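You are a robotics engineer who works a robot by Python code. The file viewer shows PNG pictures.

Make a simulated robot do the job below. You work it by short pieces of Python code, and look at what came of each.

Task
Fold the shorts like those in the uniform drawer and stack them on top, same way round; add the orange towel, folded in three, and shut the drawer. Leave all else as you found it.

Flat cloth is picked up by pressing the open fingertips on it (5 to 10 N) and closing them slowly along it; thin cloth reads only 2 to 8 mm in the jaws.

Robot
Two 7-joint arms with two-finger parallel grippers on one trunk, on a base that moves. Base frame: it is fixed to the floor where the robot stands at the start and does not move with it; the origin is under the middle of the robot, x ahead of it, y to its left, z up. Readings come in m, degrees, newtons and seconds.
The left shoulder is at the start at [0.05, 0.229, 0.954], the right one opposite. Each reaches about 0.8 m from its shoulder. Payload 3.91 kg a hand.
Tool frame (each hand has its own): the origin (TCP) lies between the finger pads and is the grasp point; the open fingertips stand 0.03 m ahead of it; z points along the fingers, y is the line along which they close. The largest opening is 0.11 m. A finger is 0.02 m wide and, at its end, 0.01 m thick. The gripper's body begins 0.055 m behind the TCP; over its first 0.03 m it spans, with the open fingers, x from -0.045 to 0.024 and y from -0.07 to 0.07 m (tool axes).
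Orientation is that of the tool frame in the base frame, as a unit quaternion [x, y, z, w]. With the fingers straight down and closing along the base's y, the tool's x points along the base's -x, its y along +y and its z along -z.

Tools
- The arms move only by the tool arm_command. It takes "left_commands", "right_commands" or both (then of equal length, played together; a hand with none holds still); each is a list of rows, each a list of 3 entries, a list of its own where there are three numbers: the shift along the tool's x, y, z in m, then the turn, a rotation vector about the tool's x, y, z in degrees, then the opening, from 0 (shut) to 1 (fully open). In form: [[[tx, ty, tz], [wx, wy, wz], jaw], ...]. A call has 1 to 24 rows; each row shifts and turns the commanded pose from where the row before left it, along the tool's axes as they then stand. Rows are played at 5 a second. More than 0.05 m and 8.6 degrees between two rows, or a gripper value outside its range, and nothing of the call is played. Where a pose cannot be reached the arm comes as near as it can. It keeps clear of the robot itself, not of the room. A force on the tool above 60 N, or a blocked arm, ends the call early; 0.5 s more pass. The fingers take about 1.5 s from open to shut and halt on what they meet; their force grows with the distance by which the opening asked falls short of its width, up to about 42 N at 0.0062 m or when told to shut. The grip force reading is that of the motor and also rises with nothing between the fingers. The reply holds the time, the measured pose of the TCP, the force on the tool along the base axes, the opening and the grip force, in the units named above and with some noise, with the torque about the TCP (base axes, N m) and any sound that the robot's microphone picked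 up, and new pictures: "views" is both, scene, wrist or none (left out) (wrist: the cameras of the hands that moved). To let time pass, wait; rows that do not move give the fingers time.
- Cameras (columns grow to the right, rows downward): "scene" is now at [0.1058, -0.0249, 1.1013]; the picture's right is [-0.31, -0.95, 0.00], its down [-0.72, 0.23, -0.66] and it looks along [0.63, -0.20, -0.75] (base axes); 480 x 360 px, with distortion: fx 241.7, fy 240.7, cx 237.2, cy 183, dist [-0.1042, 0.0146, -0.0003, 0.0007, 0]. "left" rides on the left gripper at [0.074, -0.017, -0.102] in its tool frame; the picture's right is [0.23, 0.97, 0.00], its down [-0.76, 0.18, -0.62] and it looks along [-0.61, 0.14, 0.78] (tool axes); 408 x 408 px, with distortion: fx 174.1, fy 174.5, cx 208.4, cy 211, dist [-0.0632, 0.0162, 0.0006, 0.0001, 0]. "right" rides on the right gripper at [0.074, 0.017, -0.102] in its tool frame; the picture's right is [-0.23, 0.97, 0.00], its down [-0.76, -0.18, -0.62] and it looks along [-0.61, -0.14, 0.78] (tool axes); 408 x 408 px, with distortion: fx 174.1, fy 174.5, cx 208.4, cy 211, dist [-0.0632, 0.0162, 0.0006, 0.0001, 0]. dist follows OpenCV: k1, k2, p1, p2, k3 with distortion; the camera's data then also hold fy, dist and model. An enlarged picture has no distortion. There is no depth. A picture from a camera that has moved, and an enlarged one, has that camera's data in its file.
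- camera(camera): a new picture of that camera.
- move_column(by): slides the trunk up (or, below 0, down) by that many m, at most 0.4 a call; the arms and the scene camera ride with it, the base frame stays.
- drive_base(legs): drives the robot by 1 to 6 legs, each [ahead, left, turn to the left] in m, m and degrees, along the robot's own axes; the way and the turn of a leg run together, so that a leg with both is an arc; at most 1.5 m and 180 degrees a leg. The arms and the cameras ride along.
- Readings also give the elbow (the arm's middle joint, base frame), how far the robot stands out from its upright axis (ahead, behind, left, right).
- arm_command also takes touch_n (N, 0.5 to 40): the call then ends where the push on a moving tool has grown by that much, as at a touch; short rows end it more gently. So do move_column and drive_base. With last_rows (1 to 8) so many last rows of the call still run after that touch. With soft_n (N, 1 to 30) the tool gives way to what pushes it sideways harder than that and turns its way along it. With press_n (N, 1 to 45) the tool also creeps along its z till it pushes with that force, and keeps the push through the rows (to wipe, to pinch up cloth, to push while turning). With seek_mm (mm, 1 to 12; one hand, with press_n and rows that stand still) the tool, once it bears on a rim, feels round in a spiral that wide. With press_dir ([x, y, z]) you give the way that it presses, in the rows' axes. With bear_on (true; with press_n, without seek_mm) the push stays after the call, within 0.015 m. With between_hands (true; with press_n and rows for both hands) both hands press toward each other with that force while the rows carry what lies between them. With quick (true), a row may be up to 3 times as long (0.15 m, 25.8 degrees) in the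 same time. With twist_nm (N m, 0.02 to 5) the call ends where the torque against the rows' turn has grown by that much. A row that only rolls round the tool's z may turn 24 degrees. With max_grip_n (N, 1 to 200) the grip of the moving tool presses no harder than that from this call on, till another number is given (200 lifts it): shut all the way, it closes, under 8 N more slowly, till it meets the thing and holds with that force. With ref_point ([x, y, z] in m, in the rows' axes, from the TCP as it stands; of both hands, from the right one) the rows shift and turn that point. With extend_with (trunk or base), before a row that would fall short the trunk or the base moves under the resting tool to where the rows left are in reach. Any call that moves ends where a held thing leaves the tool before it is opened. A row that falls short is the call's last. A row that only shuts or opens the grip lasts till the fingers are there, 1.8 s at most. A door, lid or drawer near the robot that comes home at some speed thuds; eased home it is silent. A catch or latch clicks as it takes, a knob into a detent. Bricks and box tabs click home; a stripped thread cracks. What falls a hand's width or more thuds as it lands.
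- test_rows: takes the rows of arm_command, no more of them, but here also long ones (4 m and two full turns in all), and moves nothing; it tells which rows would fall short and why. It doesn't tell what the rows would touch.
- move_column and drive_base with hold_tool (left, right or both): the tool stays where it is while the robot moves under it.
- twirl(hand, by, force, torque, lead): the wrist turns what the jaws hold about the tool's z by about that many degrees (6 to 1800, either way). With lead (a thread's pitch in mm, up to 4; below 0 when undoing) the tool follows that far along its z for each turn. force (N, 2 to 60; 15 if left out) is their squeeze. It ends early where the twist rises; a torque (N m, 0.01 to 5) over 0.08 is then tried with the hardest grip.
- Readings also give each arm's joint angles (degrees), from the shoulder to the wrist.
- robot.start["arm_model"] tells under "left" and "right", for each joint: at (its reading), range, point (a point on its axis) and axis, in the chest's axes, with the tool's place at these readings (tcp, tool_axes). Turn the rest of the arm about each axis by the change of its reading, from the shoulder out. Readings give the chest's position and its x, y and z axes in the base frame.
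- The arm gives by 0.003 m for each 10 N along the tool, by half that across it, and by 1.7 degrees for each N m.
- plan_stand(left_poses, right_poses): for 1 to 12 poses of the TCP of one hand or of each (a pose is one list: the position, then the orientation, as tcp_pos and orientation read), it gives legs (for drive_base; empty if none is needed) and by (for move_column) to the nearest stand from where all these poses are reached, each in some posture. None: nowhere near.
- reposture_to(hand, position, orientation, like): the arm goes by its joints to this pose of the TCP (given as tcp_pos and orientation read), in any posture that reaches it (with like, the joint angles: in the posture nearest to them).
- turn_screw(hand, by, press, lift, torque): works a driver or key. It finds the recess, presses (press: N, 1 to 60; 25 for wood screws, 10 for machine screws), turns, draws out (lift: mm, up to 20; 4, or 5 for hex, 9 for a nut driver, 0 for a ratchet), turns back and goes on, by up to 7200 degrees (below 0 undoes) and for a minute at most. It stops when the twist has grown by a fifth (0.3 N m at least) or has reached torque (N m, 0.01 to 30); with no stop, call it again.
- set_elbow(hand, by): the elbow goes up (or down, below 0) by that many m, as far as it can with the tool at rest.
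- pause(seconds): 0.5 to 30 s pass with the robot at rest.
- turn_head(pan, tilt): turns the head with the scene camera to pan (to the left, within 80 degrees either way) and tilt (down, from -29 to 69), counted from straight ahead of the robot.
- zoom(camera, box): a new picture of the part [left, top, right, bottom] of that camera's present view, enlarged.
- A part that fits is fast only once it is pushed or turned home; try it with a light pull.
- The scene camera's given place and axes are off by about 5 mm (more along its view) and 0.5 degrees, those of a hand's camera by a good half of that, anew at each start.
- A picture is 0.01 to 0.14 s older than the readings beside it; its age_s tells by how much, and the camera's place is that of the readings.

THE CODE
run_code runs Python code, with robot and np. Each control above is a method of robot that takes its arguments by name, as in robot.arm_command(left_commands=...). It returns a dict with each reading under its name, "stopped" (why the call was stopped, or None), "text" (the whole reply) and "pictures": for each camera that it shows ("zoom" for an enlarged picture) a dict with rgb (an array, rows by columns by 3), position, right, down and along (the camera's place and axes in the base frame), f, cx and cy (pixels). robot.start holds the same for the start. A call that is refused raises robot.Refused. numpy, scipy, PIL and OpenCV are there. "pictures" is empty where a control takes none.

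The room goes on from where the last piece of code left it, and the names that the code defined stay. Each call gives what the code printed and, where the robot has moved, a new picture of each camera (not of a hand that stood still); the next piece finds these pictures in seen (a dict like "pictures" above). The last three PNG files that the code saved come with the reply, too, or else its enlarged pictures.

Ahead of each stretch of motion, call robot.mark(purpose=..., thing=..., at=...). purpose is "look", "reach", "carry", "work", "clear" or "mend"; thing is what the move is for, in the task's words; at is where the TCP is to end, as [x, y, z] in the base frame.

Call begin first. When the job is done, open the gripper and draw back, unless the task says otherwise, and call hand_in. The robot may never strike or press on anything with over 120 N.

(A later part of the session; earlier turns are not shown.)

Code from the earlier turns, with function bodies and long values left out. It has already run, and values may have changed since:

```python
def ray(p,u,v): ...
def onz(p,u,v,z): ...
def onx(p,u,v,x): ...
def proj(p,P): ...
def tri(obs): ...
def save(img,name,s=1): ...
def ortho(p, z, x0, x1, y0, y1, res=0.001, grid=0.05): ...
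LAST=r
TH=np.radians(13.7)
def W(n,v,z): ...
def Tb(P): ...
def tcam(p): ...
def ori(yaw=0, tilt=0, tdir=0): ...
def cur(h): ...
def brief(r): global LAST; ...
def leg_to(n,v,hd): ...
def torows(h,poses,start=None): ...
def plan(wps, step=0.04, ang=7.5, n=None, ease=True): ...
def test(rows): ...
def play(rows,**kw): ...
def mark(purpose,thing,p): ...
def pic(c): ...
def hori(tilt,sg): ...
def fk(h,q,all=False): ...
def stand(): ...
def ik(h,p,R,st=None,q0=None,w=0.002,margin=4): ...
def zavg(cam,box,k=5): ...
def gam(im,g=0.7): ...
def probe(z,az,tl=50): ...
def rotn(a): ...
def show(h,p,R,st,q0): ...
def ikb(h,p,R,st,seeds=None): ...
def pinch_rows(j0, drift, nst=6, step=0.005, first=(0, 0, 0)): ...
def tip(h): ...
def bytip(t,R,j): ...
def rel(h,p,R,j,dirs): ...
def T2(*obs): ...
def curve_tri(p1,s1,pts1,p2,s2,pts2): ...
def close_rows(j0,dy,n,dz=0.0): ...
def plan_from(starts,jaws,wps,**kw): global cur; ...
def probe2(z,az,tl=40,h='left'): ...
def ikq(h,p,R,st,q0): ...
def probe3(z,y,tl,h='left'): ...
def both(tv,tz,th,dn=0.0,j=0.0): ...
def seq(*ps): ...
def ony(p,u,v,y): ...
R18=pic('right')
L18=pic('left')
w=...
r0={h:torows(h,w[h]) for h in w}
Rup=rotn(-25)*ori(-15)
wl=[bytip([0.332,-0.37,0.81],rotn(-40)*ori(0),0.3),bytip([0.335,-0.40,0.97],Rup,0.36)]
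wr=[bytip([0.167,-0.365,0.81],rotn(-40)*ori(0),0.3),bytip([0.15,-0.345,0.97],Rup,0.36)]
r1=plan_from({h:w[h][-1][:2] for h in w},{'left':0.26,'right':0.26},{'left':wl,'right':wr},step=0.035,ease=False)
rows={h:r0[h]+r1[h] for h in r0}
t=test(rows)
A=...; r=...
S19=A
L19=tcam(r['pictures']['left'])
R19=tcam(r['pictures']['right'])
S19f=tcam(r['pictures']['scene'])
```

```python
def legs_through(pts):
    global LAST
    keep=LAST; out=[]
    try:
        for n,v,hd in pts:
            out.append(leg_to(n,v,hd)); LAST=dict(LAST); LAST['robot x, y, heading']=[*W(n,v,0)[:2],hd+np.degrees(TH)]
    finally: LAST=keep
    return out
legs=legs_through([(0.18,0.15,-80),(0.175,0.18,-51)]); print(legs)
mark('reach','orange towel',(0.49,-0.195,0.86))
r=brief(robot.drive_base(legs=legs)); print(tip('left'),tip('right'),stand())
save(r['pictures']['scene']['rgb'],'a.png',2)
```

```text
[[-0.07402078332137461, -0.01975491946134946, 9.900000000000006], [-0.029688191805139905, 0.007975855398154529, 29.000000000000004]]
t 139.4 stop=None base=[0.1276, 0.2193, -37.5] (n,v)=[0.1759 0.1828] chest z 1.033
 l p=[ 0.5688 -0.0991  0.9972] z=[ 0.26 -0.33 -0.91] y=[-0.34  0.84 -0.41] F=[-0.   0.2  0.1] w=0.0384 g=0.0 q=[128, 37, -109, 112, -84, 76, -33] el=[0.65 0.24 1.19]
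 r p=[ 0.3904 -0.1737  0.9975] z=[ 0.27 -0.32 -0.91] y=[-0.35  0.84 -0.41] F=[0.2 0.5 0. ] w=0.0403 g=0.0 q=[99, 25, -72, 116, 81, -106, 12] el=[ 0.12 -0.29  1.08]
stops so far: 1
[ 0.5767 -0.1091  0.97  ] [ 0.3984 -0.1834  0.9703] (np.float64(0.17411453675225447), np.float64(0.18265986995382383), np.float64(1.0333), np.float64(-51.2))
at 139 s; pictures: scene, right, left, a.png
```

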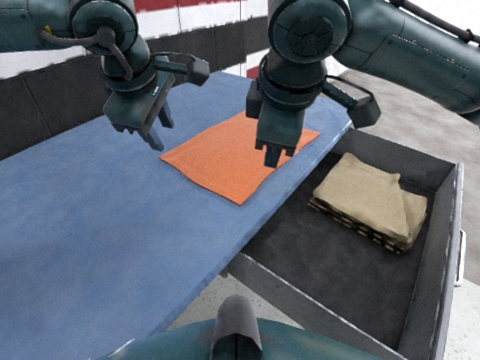

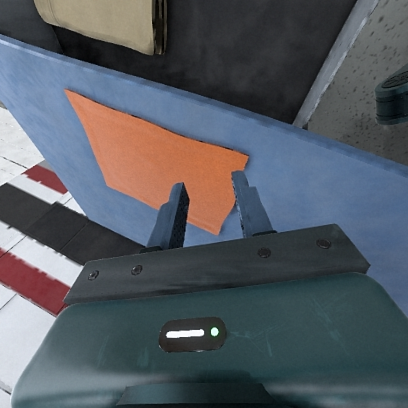

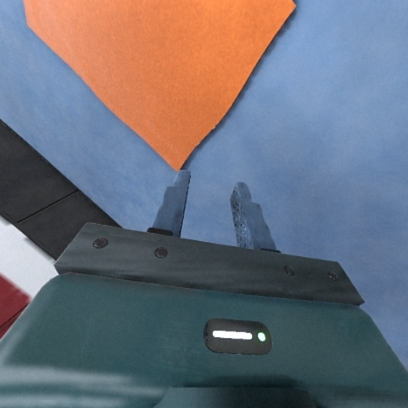

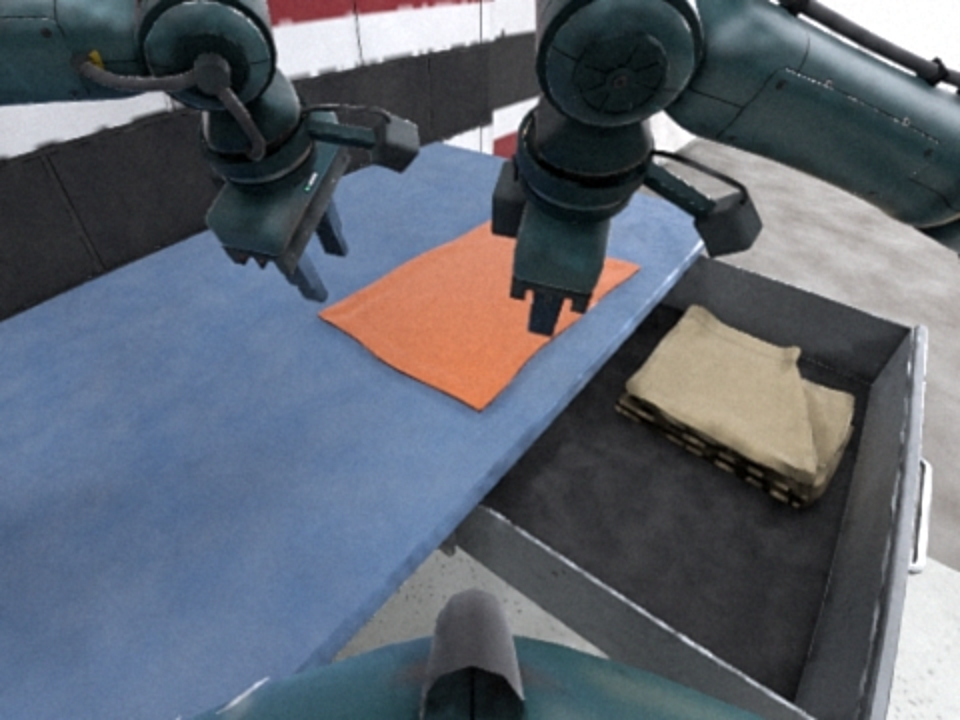

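```python
S20=tcam(seen['scene']); L20=tcam(seen['left']); R20=tcam(seen['right'])
save(ortho(L20,0.823,0.38,0.80,-0.60,-0.10,res=0.0006,grid=0.02),'a.png')
save(ortho(R20,0.823,0.38,0.80,-0.60,-0.10,res=0.0006,grid=0.02),'b.png')
print(tri([(L20,296,6),(R20,249,157),(S20,240,205)]),tri([(L20,178,171),(R20,218,235),(S20,159.5,158)]))
print([onz(R20,u,v,0.823)[:2] for u,v in [(249,157),(218,235),(107,186),(65,89)]])
save(gam(zavg('left',[150,0,320,170],3)['rgb']),'c.png',2)
```

```text
(array([ 0.452 , -0.1646,  0.8319]), [0.002938091657166737, 0.0027301644803667496, 0.0036802350621490407]) (array([ 0.7101, -0.1646,  0.8342]), [0.0032167935789593335, 0.0026086579602598863, 0.002040885433723831])
[array([ 0.4565, -0.1622]), array([ 0.7274, -0.1624]), array([ 0.7218, -0.5415]), array([ 0.4487, -0.5372])]
at 139 s; pictures: a.png, b.png, c.png
```

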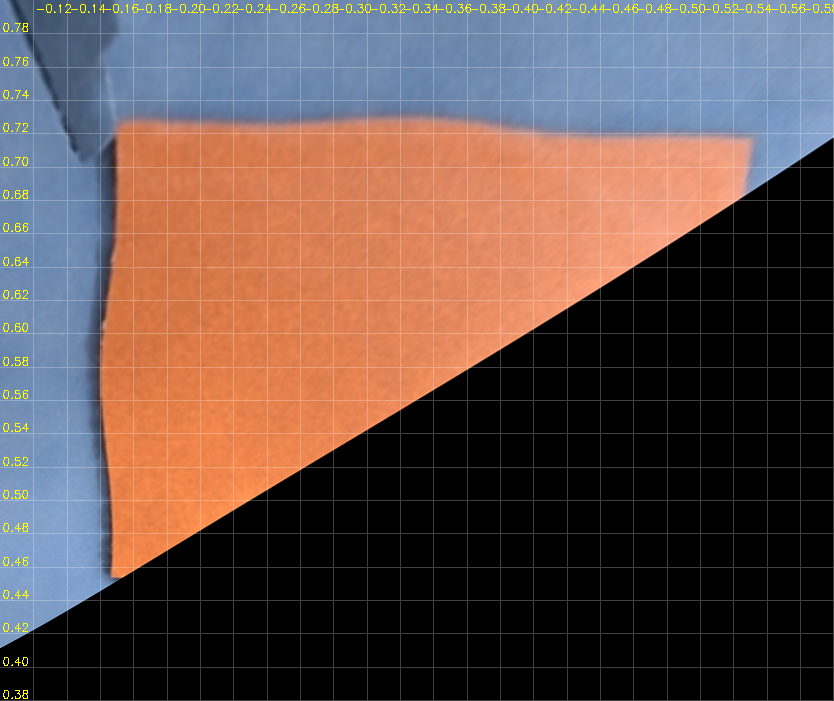

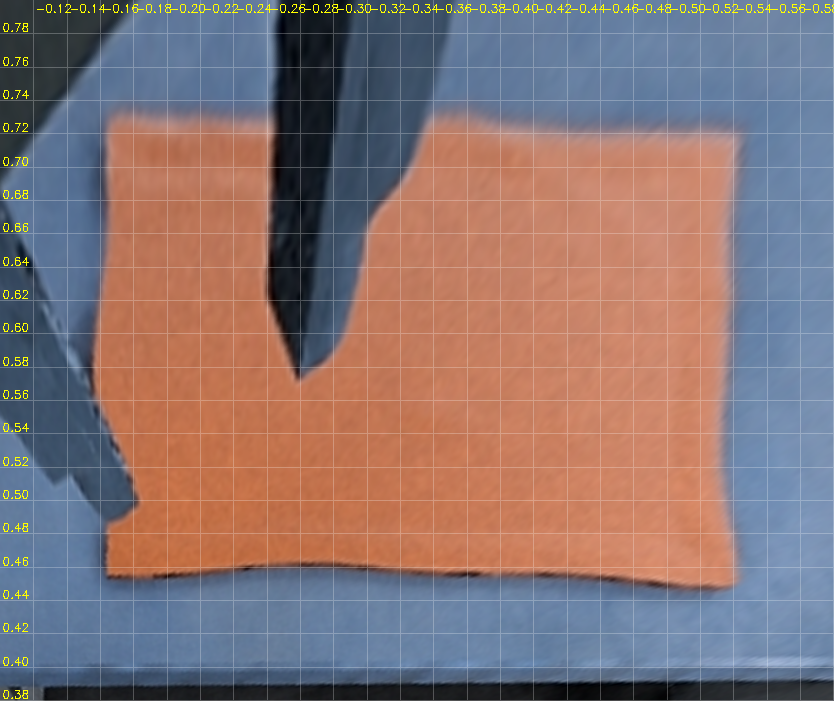

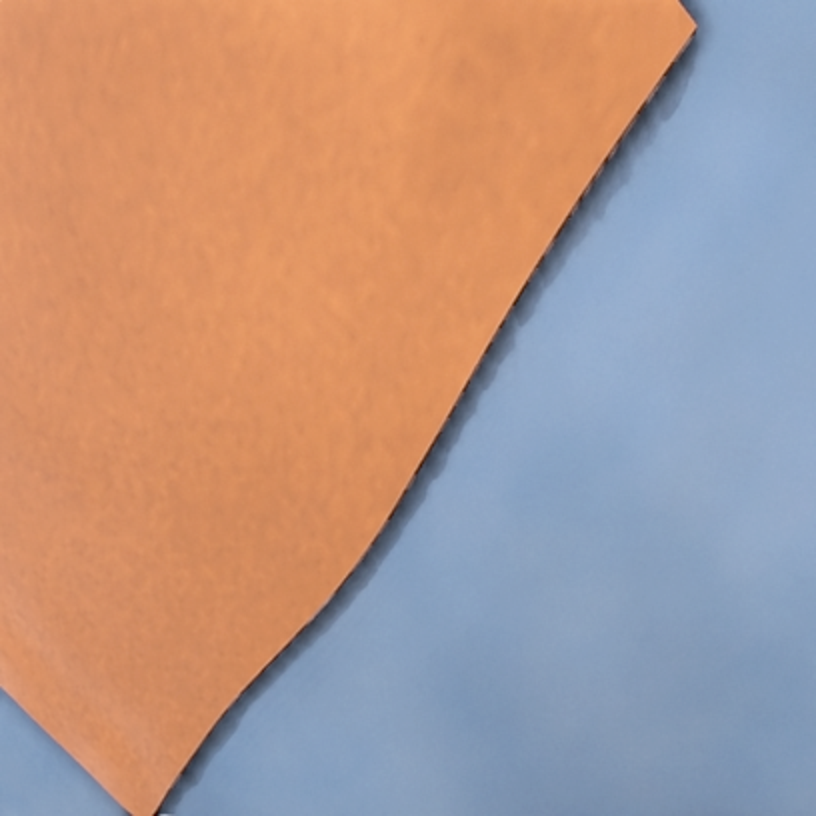

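```python
Rt=ori(0,15,0); j=0.38
tl=np.array([0.692,-0.194,0.835]); tr=np.array([0.492,-0.190,0.835])
wl=[bytip(tl+[-0.006,0.003,0.05],Rt,j),bytip(tl,Rt,j)]; wr=[bytip(tr+[-0.006,0.0,0.05],Rt,j),bytip(tr,Rt,j)]
rows=plan({'left':wl,'right':wr},step=0.028); t=test(rows)
def tw(nl,nr,tv,tz,ro,j=0.0,tl_=15):
    R=rotn(ro)*ori(0,tl_,0); return {'left':bytip([nl,tv,tz],R,j),'right':bytip([nr,tv,tz],R,j)}
w=seq(tw(0.692,0.492,-0.175,0.83,0),tw(0.667,0.467,0.085,0.835,0),tw(0.667,0.467,0.0,0.915,15),tw(0.667,0.467,-0.11,0.845,40),tw(0.667,0.467,-0.16,0.87,40),tw(0.667,0.467,-0.25,0.88,0),tw(0.667,0.467,-0.26,0.82,0),tw(0.667,0.467,-0.15,0.92,-15),tw(0.667,0.467,-0.05,0.845,-38),tw(0.667,0.467,0.0,0.87,-38))
t2=test({h:torows(h,w[h]) for h in w})
if 'every row' in t['text']:
    mark('reach','orange towel',wr[-1][0])
    r=play(rows)
    pr_=pinch_rows(j,+1,nst=7,step=0.005)
    r=play({'left':pr_,'right':pr_},press_n=7,views='both'); print(tip('left'),tip('right'))
    save(r['pictures']['scene']['rgb'],'a.png',2);save(r['pictures']['left']['rgb'],'b.png',2);save(r['pictures']['right']['rgb'],'c.png',2)
```

```text
9 rows: every row is in reach
10 rows: left hand would fall short: row 5, 6 (row 5: joint 3, 6 at its end (1 is at the shoulder); short by 0.018 m and 0.0 degrees; another posture of the arm reaches the last pose; with extend_with the robot looks for a place from which the rows are in reach)
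t 141.7 stop=None base=[0.1276, 0.2194, -37.4] (n,v)=[0.1759 0.1829] chest z 1.034
 l p=[ 0.6848 -0.1936  0.8638] z=[ 0.26  0.   -0.97] y=[0. 1. 0.] F=[-0.1  0.2  0.1] w=0.0413 g=0.1 q=[104, 16, -115, 62, -83, 80, -86] el=[0.62 0.1  1.1 ]
 r p=[ 0.4845 -0.1896  0.8635] z=[ 0.26 -0.   -0.97] y=[ 0.  1. -0.] F=[0.4 0.1 0.4] w=0.0403 g=0.0 q=[83, 18, -79, 93, 78, -85, 22] el=[ 0.15 -0.28  1.  ]
left joints allow a turn about the tool's z of: [80.0, -260.0]
right joints allow a turn about the tool's z of: [160.0, -190.0]
stops so far: 1
t 145.4 stop=None base=[0.1276, 0.2194, -37.4] (n,v)=[0.1759 0.1829] chest z 1.034
 l p=[ 0.6881 -0.1768  0.8511] z=[ 0.26 -0.01 -0.97] y=[ 0.    1.   -0.01] F=[-0.6 -1.   6.7] w=0.0042 g=42.1 q=[104, 20, -116, 67, -85, 78, -84] el=[0.64 0.12 1.1 ]
 r p=[ 0.4885 -0.1719  0.8518] z=[ 0.27 -0.01 -0.96] y=[ 0.    1.   -0.01] F=[ 1.5 -1.6  7.1] w=0.0045 g=14.8 q=[82, 17, -80, 94, 76, -84, 25] el=[ 0.16 -0.28  1.  ]
left joints allow a turn about the tool's z of: [80.0, -260.0]
right joints allow a turn about the tool's z of: [160.0, -190.0]
stops so far: 1
[ 0.6959 -0.177   0.8221] [ 0.4965 -0.1721  0.8229]
at 145 s; pictures: scene, right, left, a.png, b.png, c.png
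```

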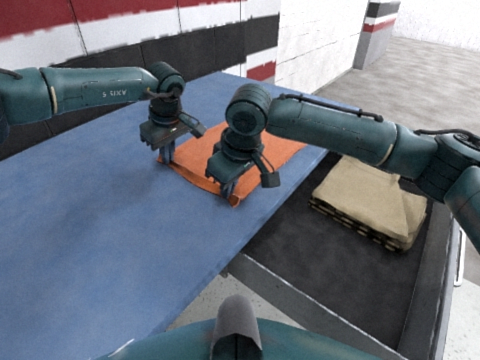

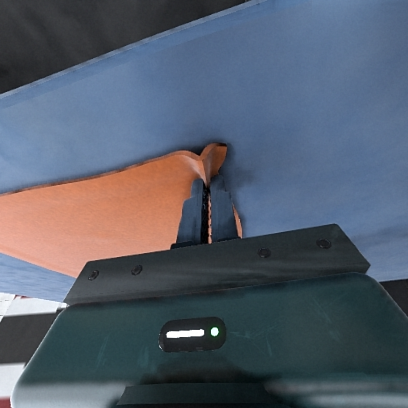

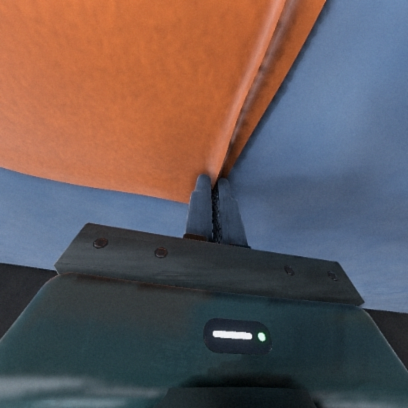

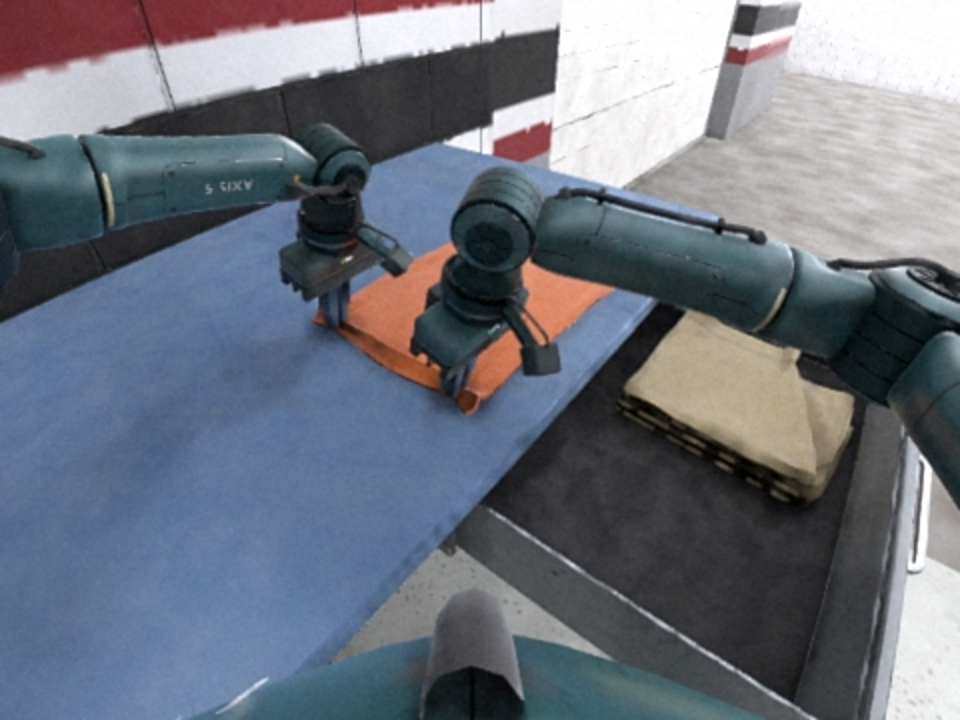

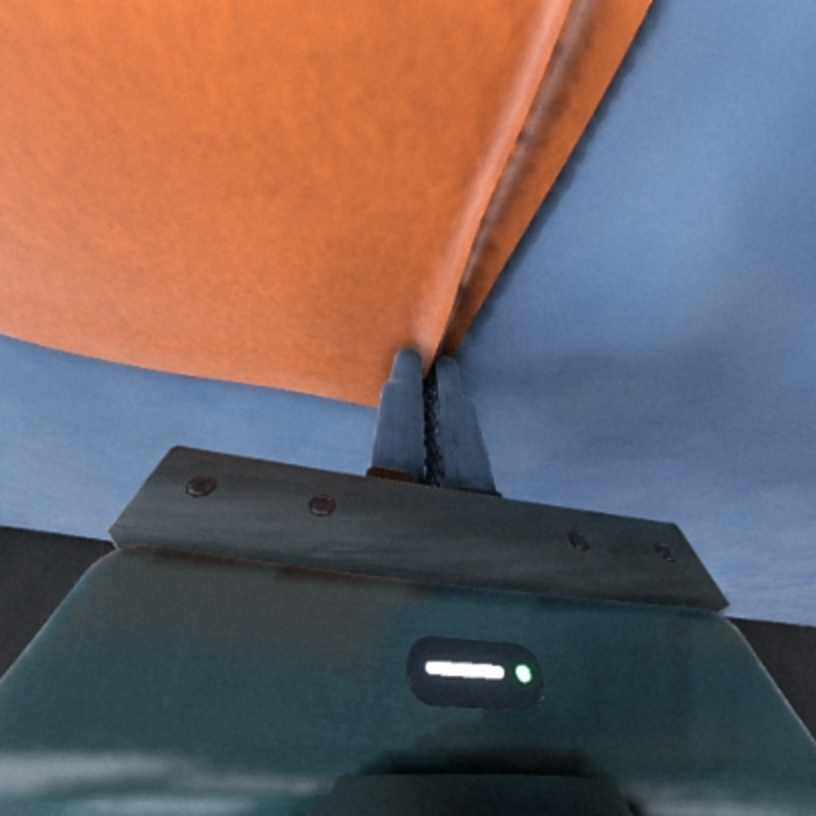

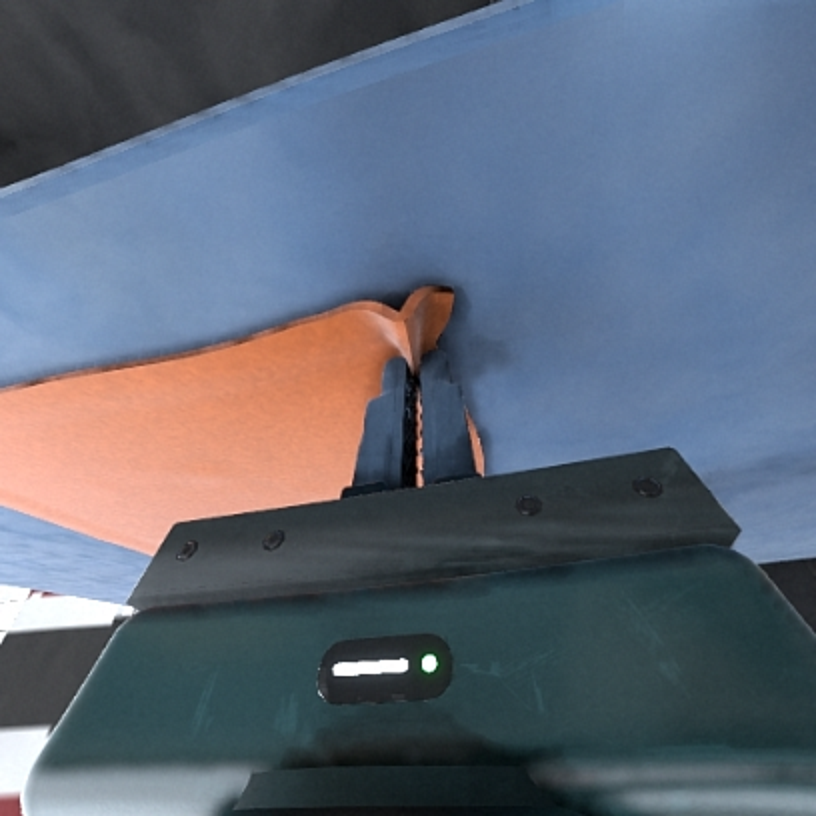

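```python
tl0,tr0=tip('left'),tip('right')
nl,nr=tl0[0]-0.03,tr0[0]-0.029
def tw2(tv,tz,ro,j=0.0,dn=0.0,dl=-0.002):
    R=rotn(ro)*ori(0,15,0); return {'left':bytip([nl+dn,tv+dl,tz],R,j),'right':bytip([nr+dn,tv,tz],R,j)}
VD=0.095; VF=VD-0.074
wa=seq(tw2(-0.168,0.834,0,dn=0.028,dl=-0.004),tw2(-0.06,0.835,-5,dn=0.004),tw2(VD,0.834,-8))
wb=seq(tw2(VF+0.058,0.862,-3),tw2(VF+0.028,0.884,5),tw2(VF-0.015,0.888,17),tw2(VF-0.055,0.868,31),tw2(VF-0.073,0.842,42))
ra=plan(wa,step=0.03)
rb=plan_from({h:wa[h][-1][:2] for h in wa},{'left':0,'right':0},wb,step=0.022,ang=6)
rows={h:ra[h]+rb[h] for h in ra}; print(len(ra['left']),len(rb['left']))
t=test(rows)
```

```text
11 11
22 rows: every row is in reach
at 145 s; pictures: scene
```

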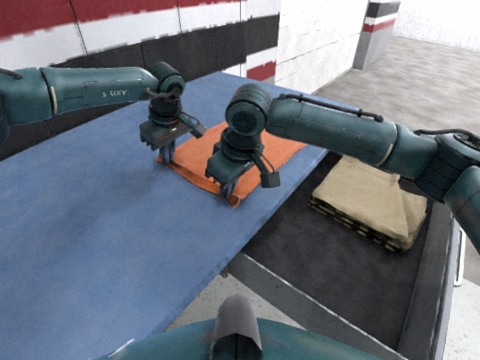

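```python
wa=seq(tw2(-0.168,0.837,0,dn=0.028,dl=-0.004),tw2(-0.06,0.838,-5,dn=0.004),tw2(VD,0.837,-8))
wb=seq(tw2(VF+0.058,0.865,-3),tw2(VF+0.028,0.887,5),tw2(VF-0.015,0.891,17),tw2(VF-0.055,0.872,31),tw2(VF-0.072,0.848,42))
ra=plan(wa,step=0.03)
rb=plan_from({h:wa[h][-1][:2] for h in wa},{'left':0,'right':0},wb,step=0.022,ang=6)
rows={h:ra[h]+rb[h] for h in ra}
mark('work','orange towel, first third',wb['right'][-1][0])
r=play(rows,views='both'); print(tip('left'),tip('right'))
save(r['pictures']['scene']['rgb'],'a.png',2);save(r['pictures']['left']['rgb'],'b.png',2);save(r['pictures']['right']['rgb'],'c.png',2)
```

```text
t 150.3 stop=None base=[0.1276, 0.2194, -37.4] (n,v)=[0.1759 0.1829] chest z 1.034
 l p=[ 0.6584 -0.071   0.8658] z=[ 0.26  0.65 -0.72] y=[-0.    0.74  0.67] F=[-0.4  0.5  0.1] w=0.0038 g=42.1 q=[104, 13, -124, 66, -76, 112, -91] el=[0.61 0.09 1.1 ]
 r p=[ 0.4599 -0.0708  0.8663] z=[ 0.25  0.65 -0.72] y=[0.   0.74 0.67] F=[ 0.9  0.1 -0.3] w=0.0042 g=14.1 q=[63, 18, -62, 98, 98, -81, 27] el=[ 0.14 -0.26  0.9 ]
left joints allow a turn about the tool's z of: [80.0, -270.0]
right joints allow a turn about the tool's z of: [150.0, -200.0]
stops so far: 1
[ 0.6661 -0.0516  0.8442] [ 0.4675 -0.0514  0.8448]
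at 150 s; pictures: scene, right, left, a.png, b.png, c.png
```

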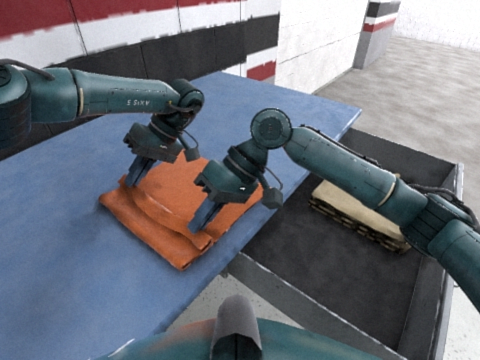

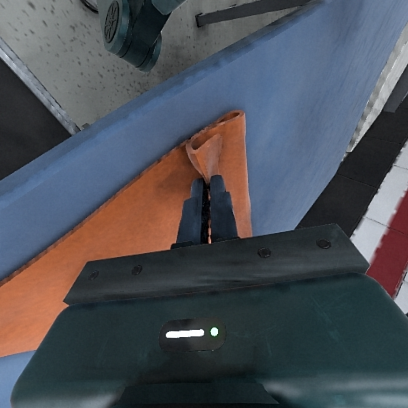

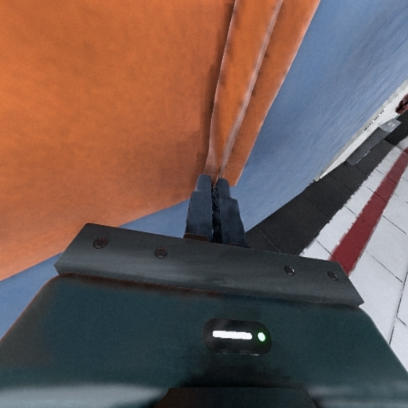

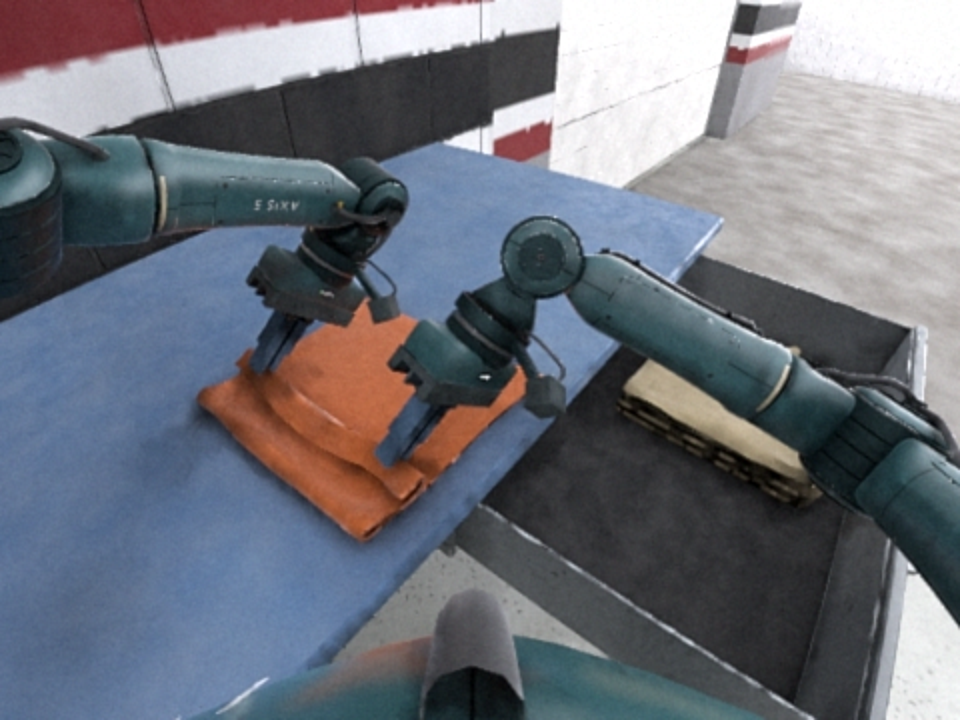

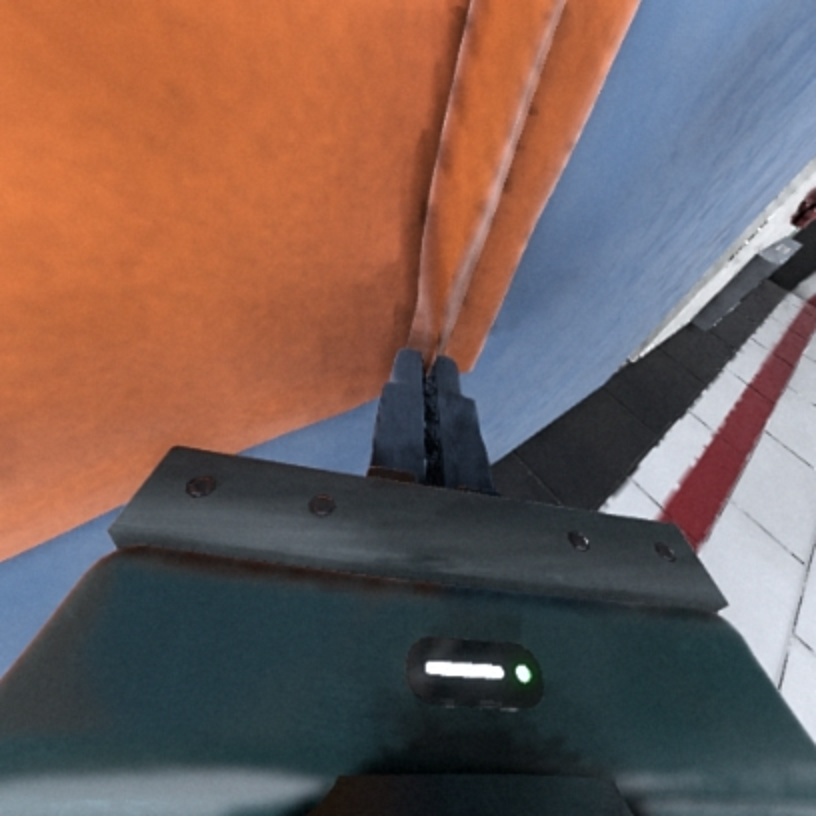

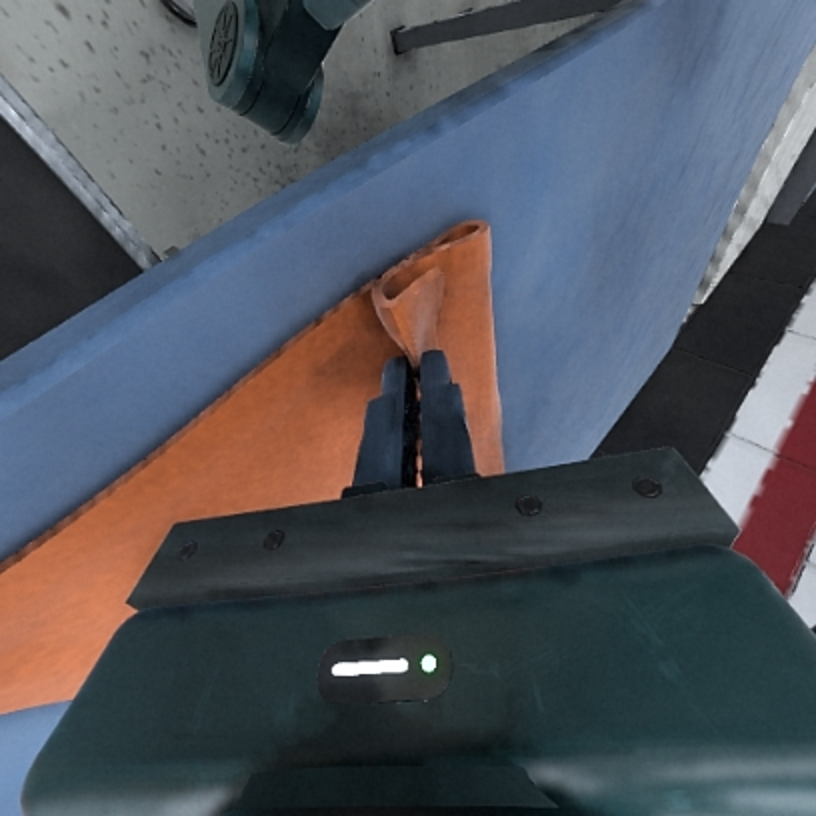

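```python
S21=tcam(r['pictures']['scene']); L21=tcam(r['pictures']['left']); R21=tcam(r['pictures']['right'])
print('fold near end',tri([(S21,368/2,538/2),(R21,488/2,226/2)]),'fold far end',tri([(S21,198/2,400/2),(L21,474/2,370/2)]))
print('strip corner',tri([(S21,402/2,500/2),(R21,441/2,267/2)]),'loop',tri([(S21,426/2,480/2),(R21,375/2,292/2)]))
print('far edge',onz(S21,362/2,300/2,0.825),onz(S21,525/2,372/2,0.825))
save(ortho(S21,0.826,0.38,0.76,-0.32,0.08,res=0.0005,grid=0.02),'a.png')
```

```text
fold near end (array([0.4292, 0.0018, 0.8448]), [0.002306170476481919, 0.002306170476481894]) fold far end (array([0.6963, 0.0099, 0.8353]), [0.005220390212847525, 0.005220390212847529])
strip corner (array([ 0.4261, -0.0357,  0.8543]), [0.0003796534088494082, 0.00037965340884938824]) loop (array([ 0.4226, -0.0621,  0.8523]), [0.002124041238950727, 0.002124041238950728])
far edge [ 0.704 -0.231  0.825] [ 0.4521 -0.2505  0.825 ]
at 150 s; pictures: a.png
```

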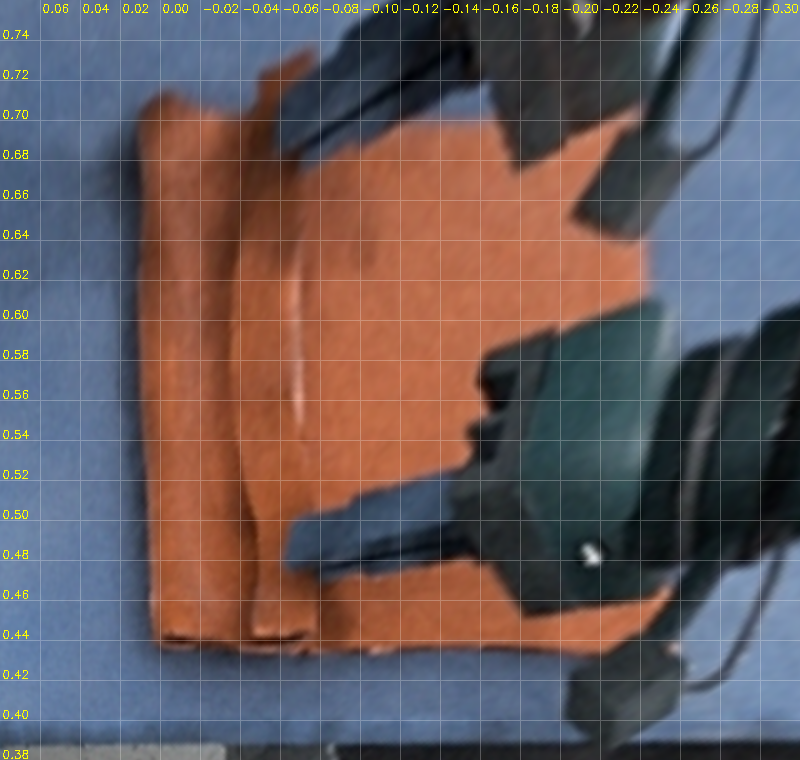

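```python
nl,nr=tip('left')[0],tip('right')[0]
w=seq(tw2(-0.053,0.844,38,0.14,dl=0),tw2(-0.054,0.844,32,0.30,dl=0),tw2(-0.062,0.843,26,0.30,dl=0),tw2(-0.08,0.842,22,0.30,dl=0),tw2(-0.102,0.841,19,0.30,dl=0),tw2(-0.124,0.845,16,0.30,dl=0),tw2(-0.148,0.860,12,0.32,dl=0),tw2(-0.175,0.882,7,0.35,dl=0),tw2(-0.2,0.898,2,0.36,dl=0),tw2(-0.212,0.902,0,0.36,dl=0))
rows={h:torows(h,w[h]) for h in w}; t=test(rows)
if 'every row' in t['text']:
    mark('reach','orange towel, far edge',w['right'][-1][0])
    r=play(rows,views='both'); print(tip('left'),tip('right'))
    S22=tcam(r['pictures']['scene']); L22=tcam(r['pictures']['left']); R22=tcam(r['pictures']['right'])
    save(r['pictures']['scene']['rgb'],'a.png',2)
    save(ortho(L22,0.825,0.38,0.76,-0.32,0.08,res=0.0005,grid=0.02),'b.png');save(ortho(R22,0.825,0.38,0.76,-0.32,0.08,res=0.0005,grid=0.02),'c.png')
```

```text
10 rows: every row is in reach
t 152.7 stop=None base=[0.1276, 0.2193, -37.4] (n,v)=[0.1759 0.1828] chest z 1.034
 l p=[ 0.6585 -0.2126  0.9304] z=[ 0.26  0.01 -0.97] y=[-0.    1.    0.01] F=[-0.4  0.4  0.1] w=0.0381 g=0.1 q=[109, 11, -112, 56, -80, 87, -87] el=[0.6  0.09 1.13]
 r p=[ 0.4598 -0.2123  0.9301] z=[ 0.26  0.   -0.97] y=[-0.  1.  0.] F=[ 0.4  0.6 -0.2] w=0.0387 g=0.0 q=[84, 21, -68, 94, 81, -96, 18] el=[ 0.14 -0.29  1.01]
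left joints allow a turn about the tool's z of: [80.0, -260.0]
right joints allow a turn about the tool's z of: [160.0, -190.0]
stops so far: 1
[ 0.6662 -0.2123  0.9014] [ 0.4675 -0.2122  0.9011]
code2:43: RuntimeWarning: overflow encountered in cast
  uv=proj(p,P).astype(np.float32)
at 153 s; pictures: scene, right, left, a.png, b.png, c.png
```

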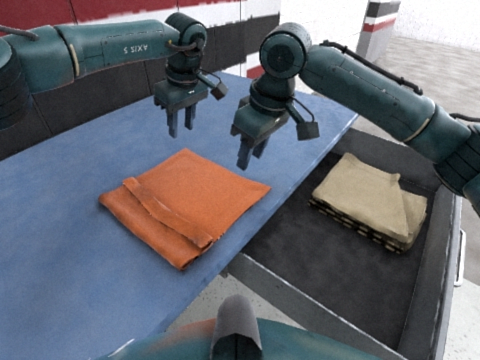

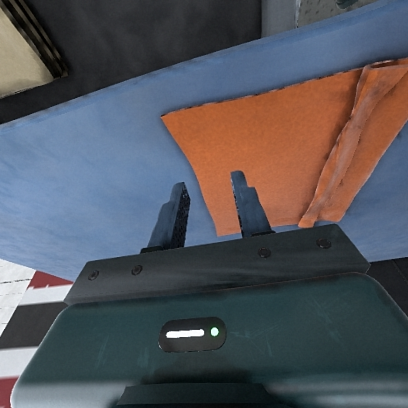

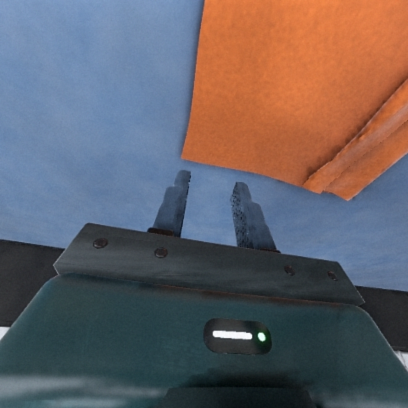

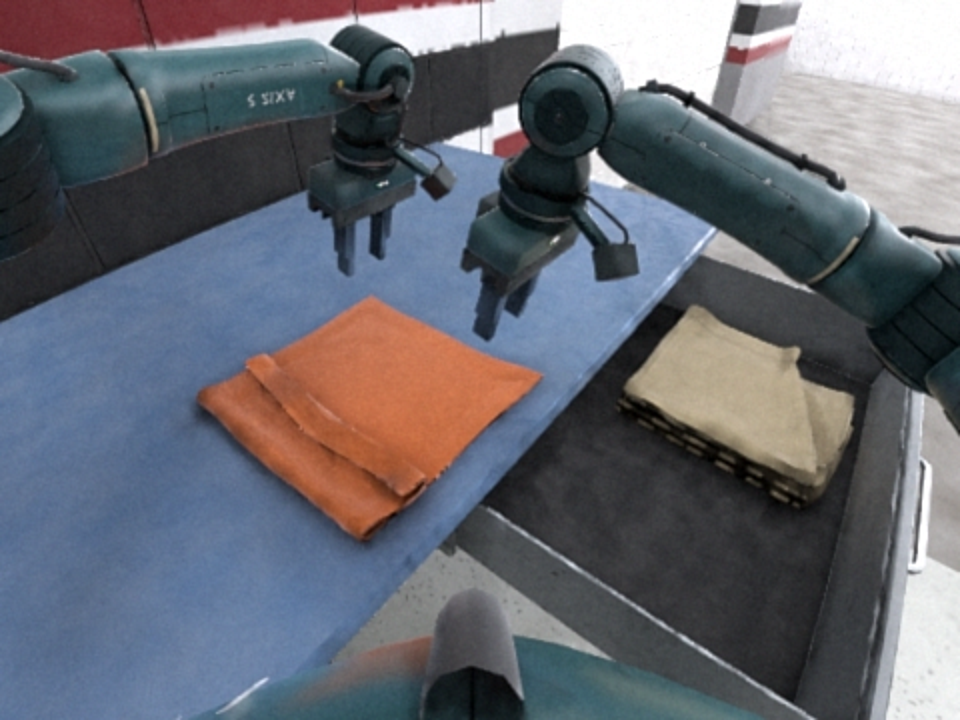

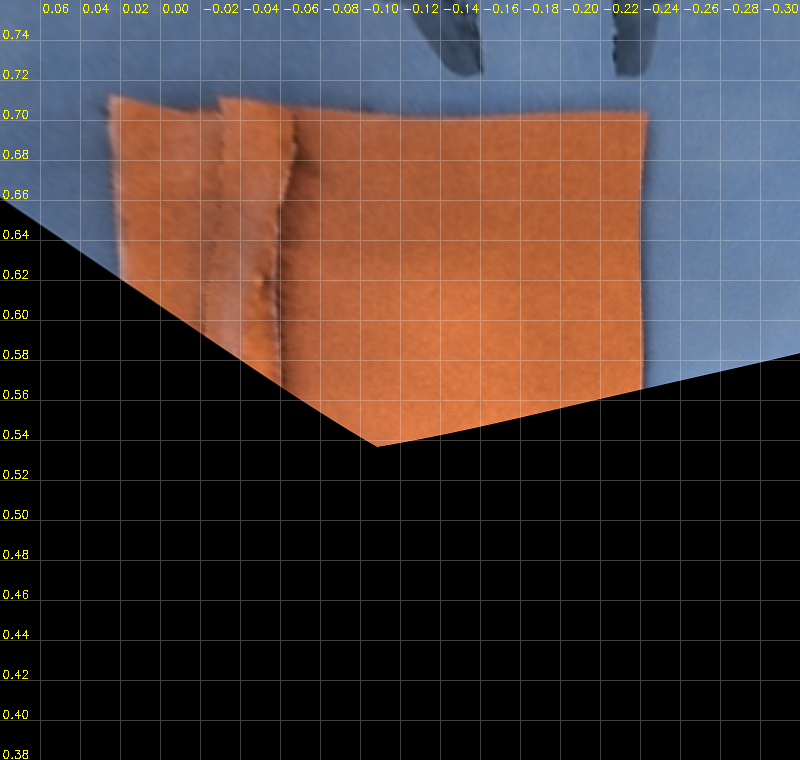

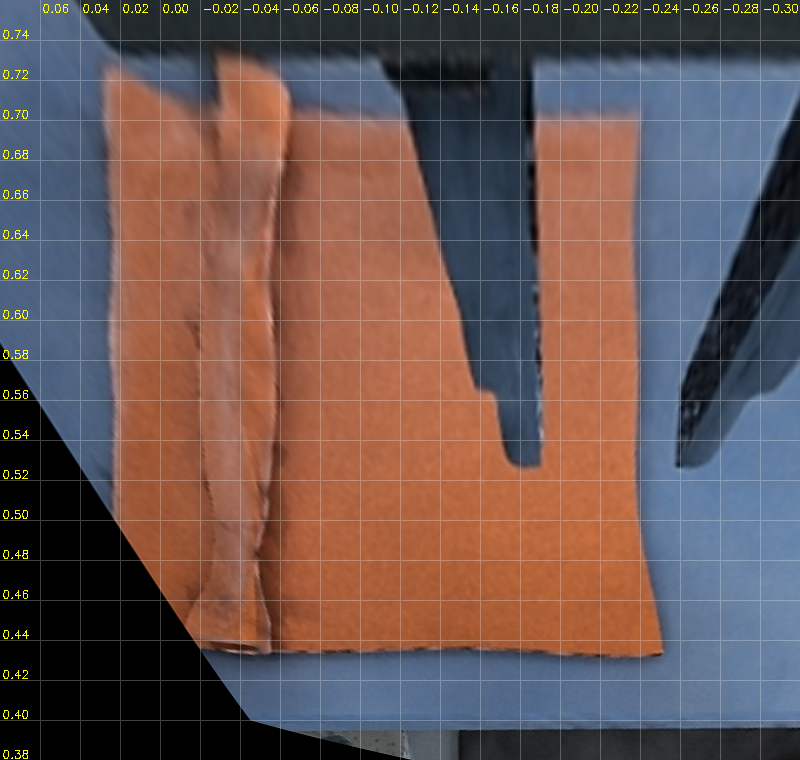

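```python
Bq=zavg('right',[330,45,408,123],3); save(gam(Bq['rgb'],0.8),'a.png',2)
A=zavg('scene',[90,160,240,280],3); save(gam(A['rgb'],0.8),'b.png',2.2)
Cq=zavg('left',[290,90,408,208],3); save(gam(Cq['rgb'],0.8),'c.png',2)
```

```text
at 153 s; pictures: a.png, b.png, c.png
```

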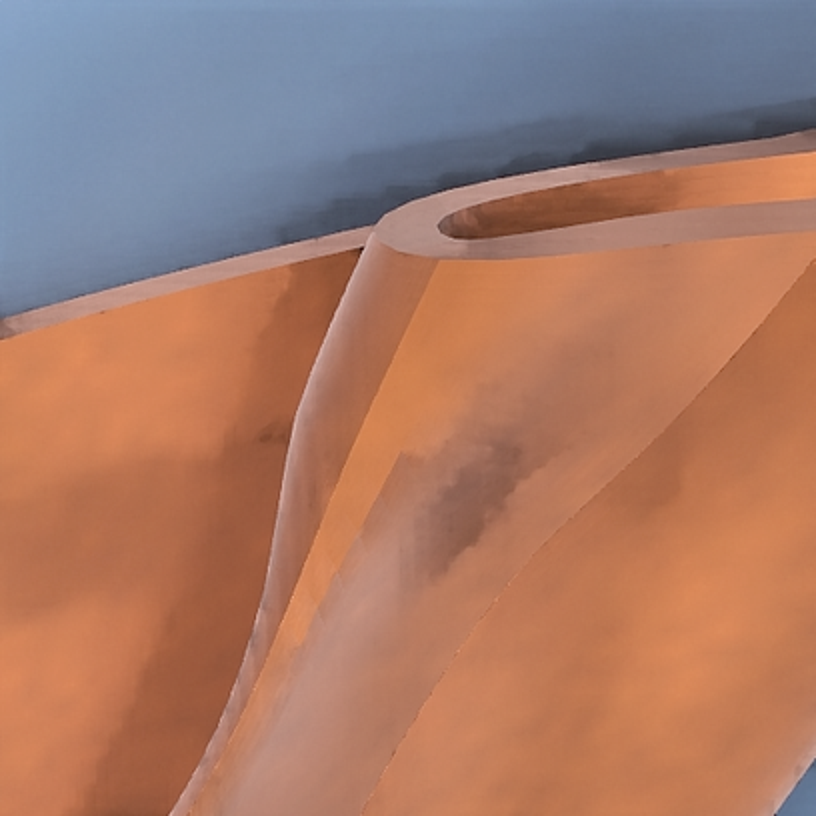

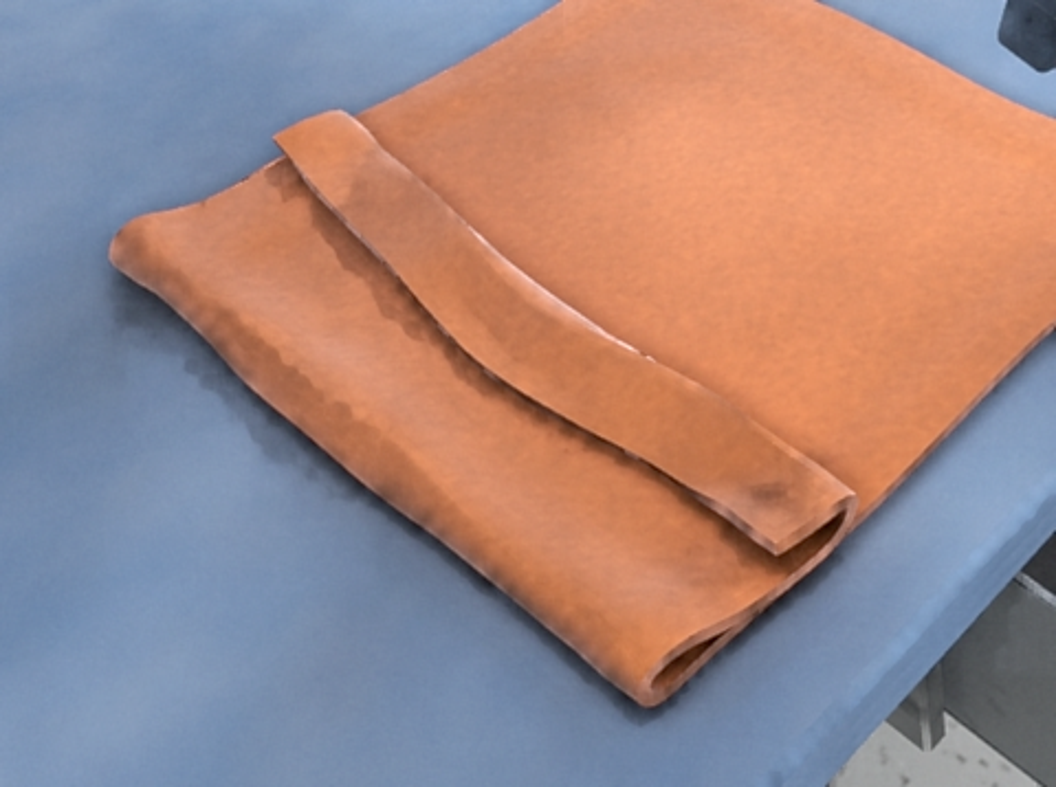

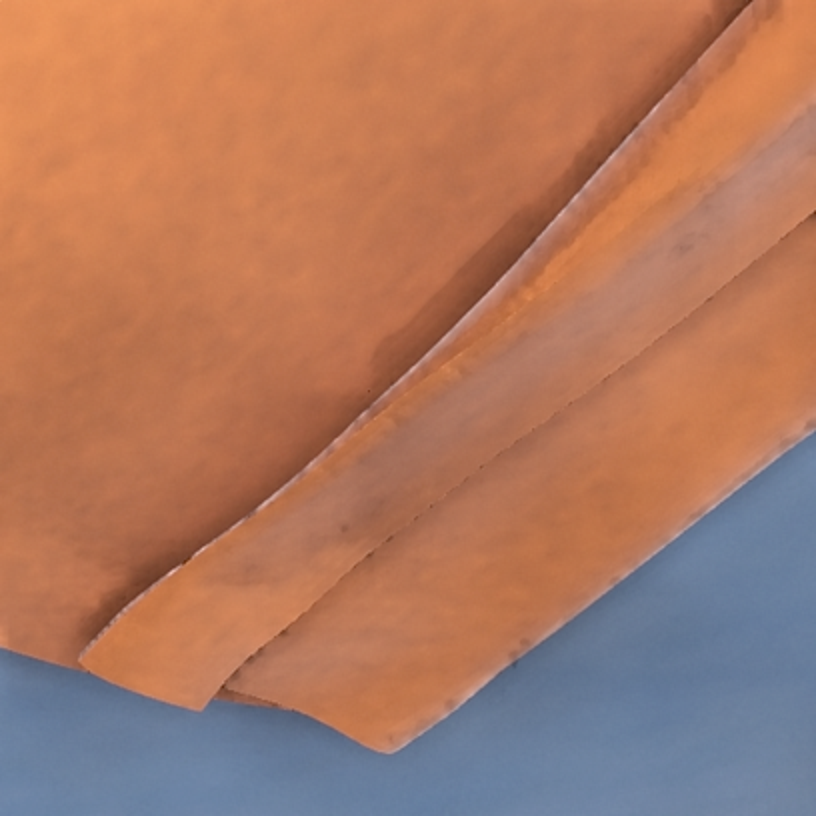

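```python
print('far corner',T2((A,2.2,274,137),(Cq,2,203,710)))
print('far loop',T2((A,2.2,340,111),(Cq,2,80,660)))
print('far fold',T2((A,2.2,118,230),(Cq,2,385,752)))
print('near loop top',T2((A,2.2,850,492),(Bq,2,385,250)))
print('base far corner',tri([(S22,372/2,296/2),(L22,181,158)]),'base near corner',tri([(S22,542/2,375/2),(R22,161,116)]))
print('edge');curve_tri(A,2.2,[(300,175),(345,225),(400,283),(440,335)],Cq,2,[(203,710),(250,655),(340,580),(420,518),(520,440),(620,370),(720,292),(815,213)])
print('edge near');curve_tri(A,2.2,[(560,415),(620,450),(680,483),(730,518),(760,540)],Bq,2,[(815,262),(740,350),(660,435),(570,515),(500,590),(430,690),(365,810)])
print(onz(A,777/2.2,545/2.2,0.842))
```

```text
far corner (array([ 0.6934, -0.0504,  0.8441]), array([0.002, 0.002]))
far loop (array([ 0.695 , -0.0763,  0.8366]), array([0.0006, 0.0006]))
far fold (array([0.6999, 0.0053, 0.8373]), array([0.0019, 0.0019]))
near loop top (array([ 0.4298, -0.0682,  0.8459]), array([0.0013, 0.0013]))
base far corner (array([ 0.6994, -0.2432,  0.8276]), [0.0020535178055298307, 0.0020535178055298042]) base near corner (array([ 0.4288, -0.247 ,  0.8362]), [0.0002882060361574452, 0.00028820603615744845])
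edge
   [ 0.6698 -0.0465  0.8404] 0.0002 27
   [ 0.638  -0.0428  0.8394] 0.0001 59
   [ 0.6002 -0.0385  0.8403] 0.0001 104
   [ 0.5864 -0.0353  0.8326] 0.0059 119
edge near
   [ 0.4995 -0.0338  0.8424] 0.0138 119
   [ 0.4889 -0.0385  0.8413] 0.0046 119
   [ 0.4719 -0.0422  0.8427] 0.0 102
   [ 0.4492 -0.0408  0.8485] 0.0 47
   [ 0.4356 -0.0394  0.8528] 0.0 4
[ 0.4369 -0.0454  0.842 ]
at 153 s; pictures: none, as the robot has not moved
```

```python
nl,nr=0.672,0.462
w=seq(tw2(-0.10,0.893,-4,0.15,dl=-0.003),tw2(-0.028,0.872,-8,0.0,dl=-0.003),tw2(-0.016,0.837,-8,0.0,dl=-0.003))
rows=plan(w,step=0.024); t=test(rows)
if 'every row' in t['text']:
    mark('mend','orange towel, turned-back edge',w['right'][-1][0])
    r=play(rows,views='both'); print(tip('left'),tip('right'))
    save(r['pictures']['scene']['rgb'],'a.png',2);save(r['pictures']['left']['rgb'],'b.png',2);save(r['pictures']['right']['rgb'],'c.png',2)
```

```text
11 rows: every row is in reach
t 155.3 stop=None base=[0.1276, 0.2193, -37.4] (n,v)=[0.1759 0.1828] chest z 1.034
 l p=[ 0.6655 -0.015   0.8643] z=[ 0.25 -0.14 -0.96] y=[ 0.01  0.99 -0.14] F=[-0.   0.4  0.3] w=0.0000 g=32.0 q=[116, 54, -120, 115, -96, 74, -68] el=[0.68 0.3  1.11]
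 r p=[ 0.4551 -0.0106  0.8658] z=[ 0.26 -0.13 -0.96] y=[ 0.01  0.99 -0.14] F=[-0.   0.3  0.2] w=0.0000 g=32.4 q=[84, 0, -83, 111, 70, -97, 56] el=[ 0.24 -0.23  1.01]
left joints allow a turn about the tool's z of: [100.0, -240.0]
right joints allow a turn about the tool's z of: [120.0, -230.0]
stops so far: 1
[ 0.6731 -0.0193  0.8356] [ 0.4629 -0.0146  0.8371]
at 155 s; pictures: scene, right, left, a.png, b.png, c.png
```

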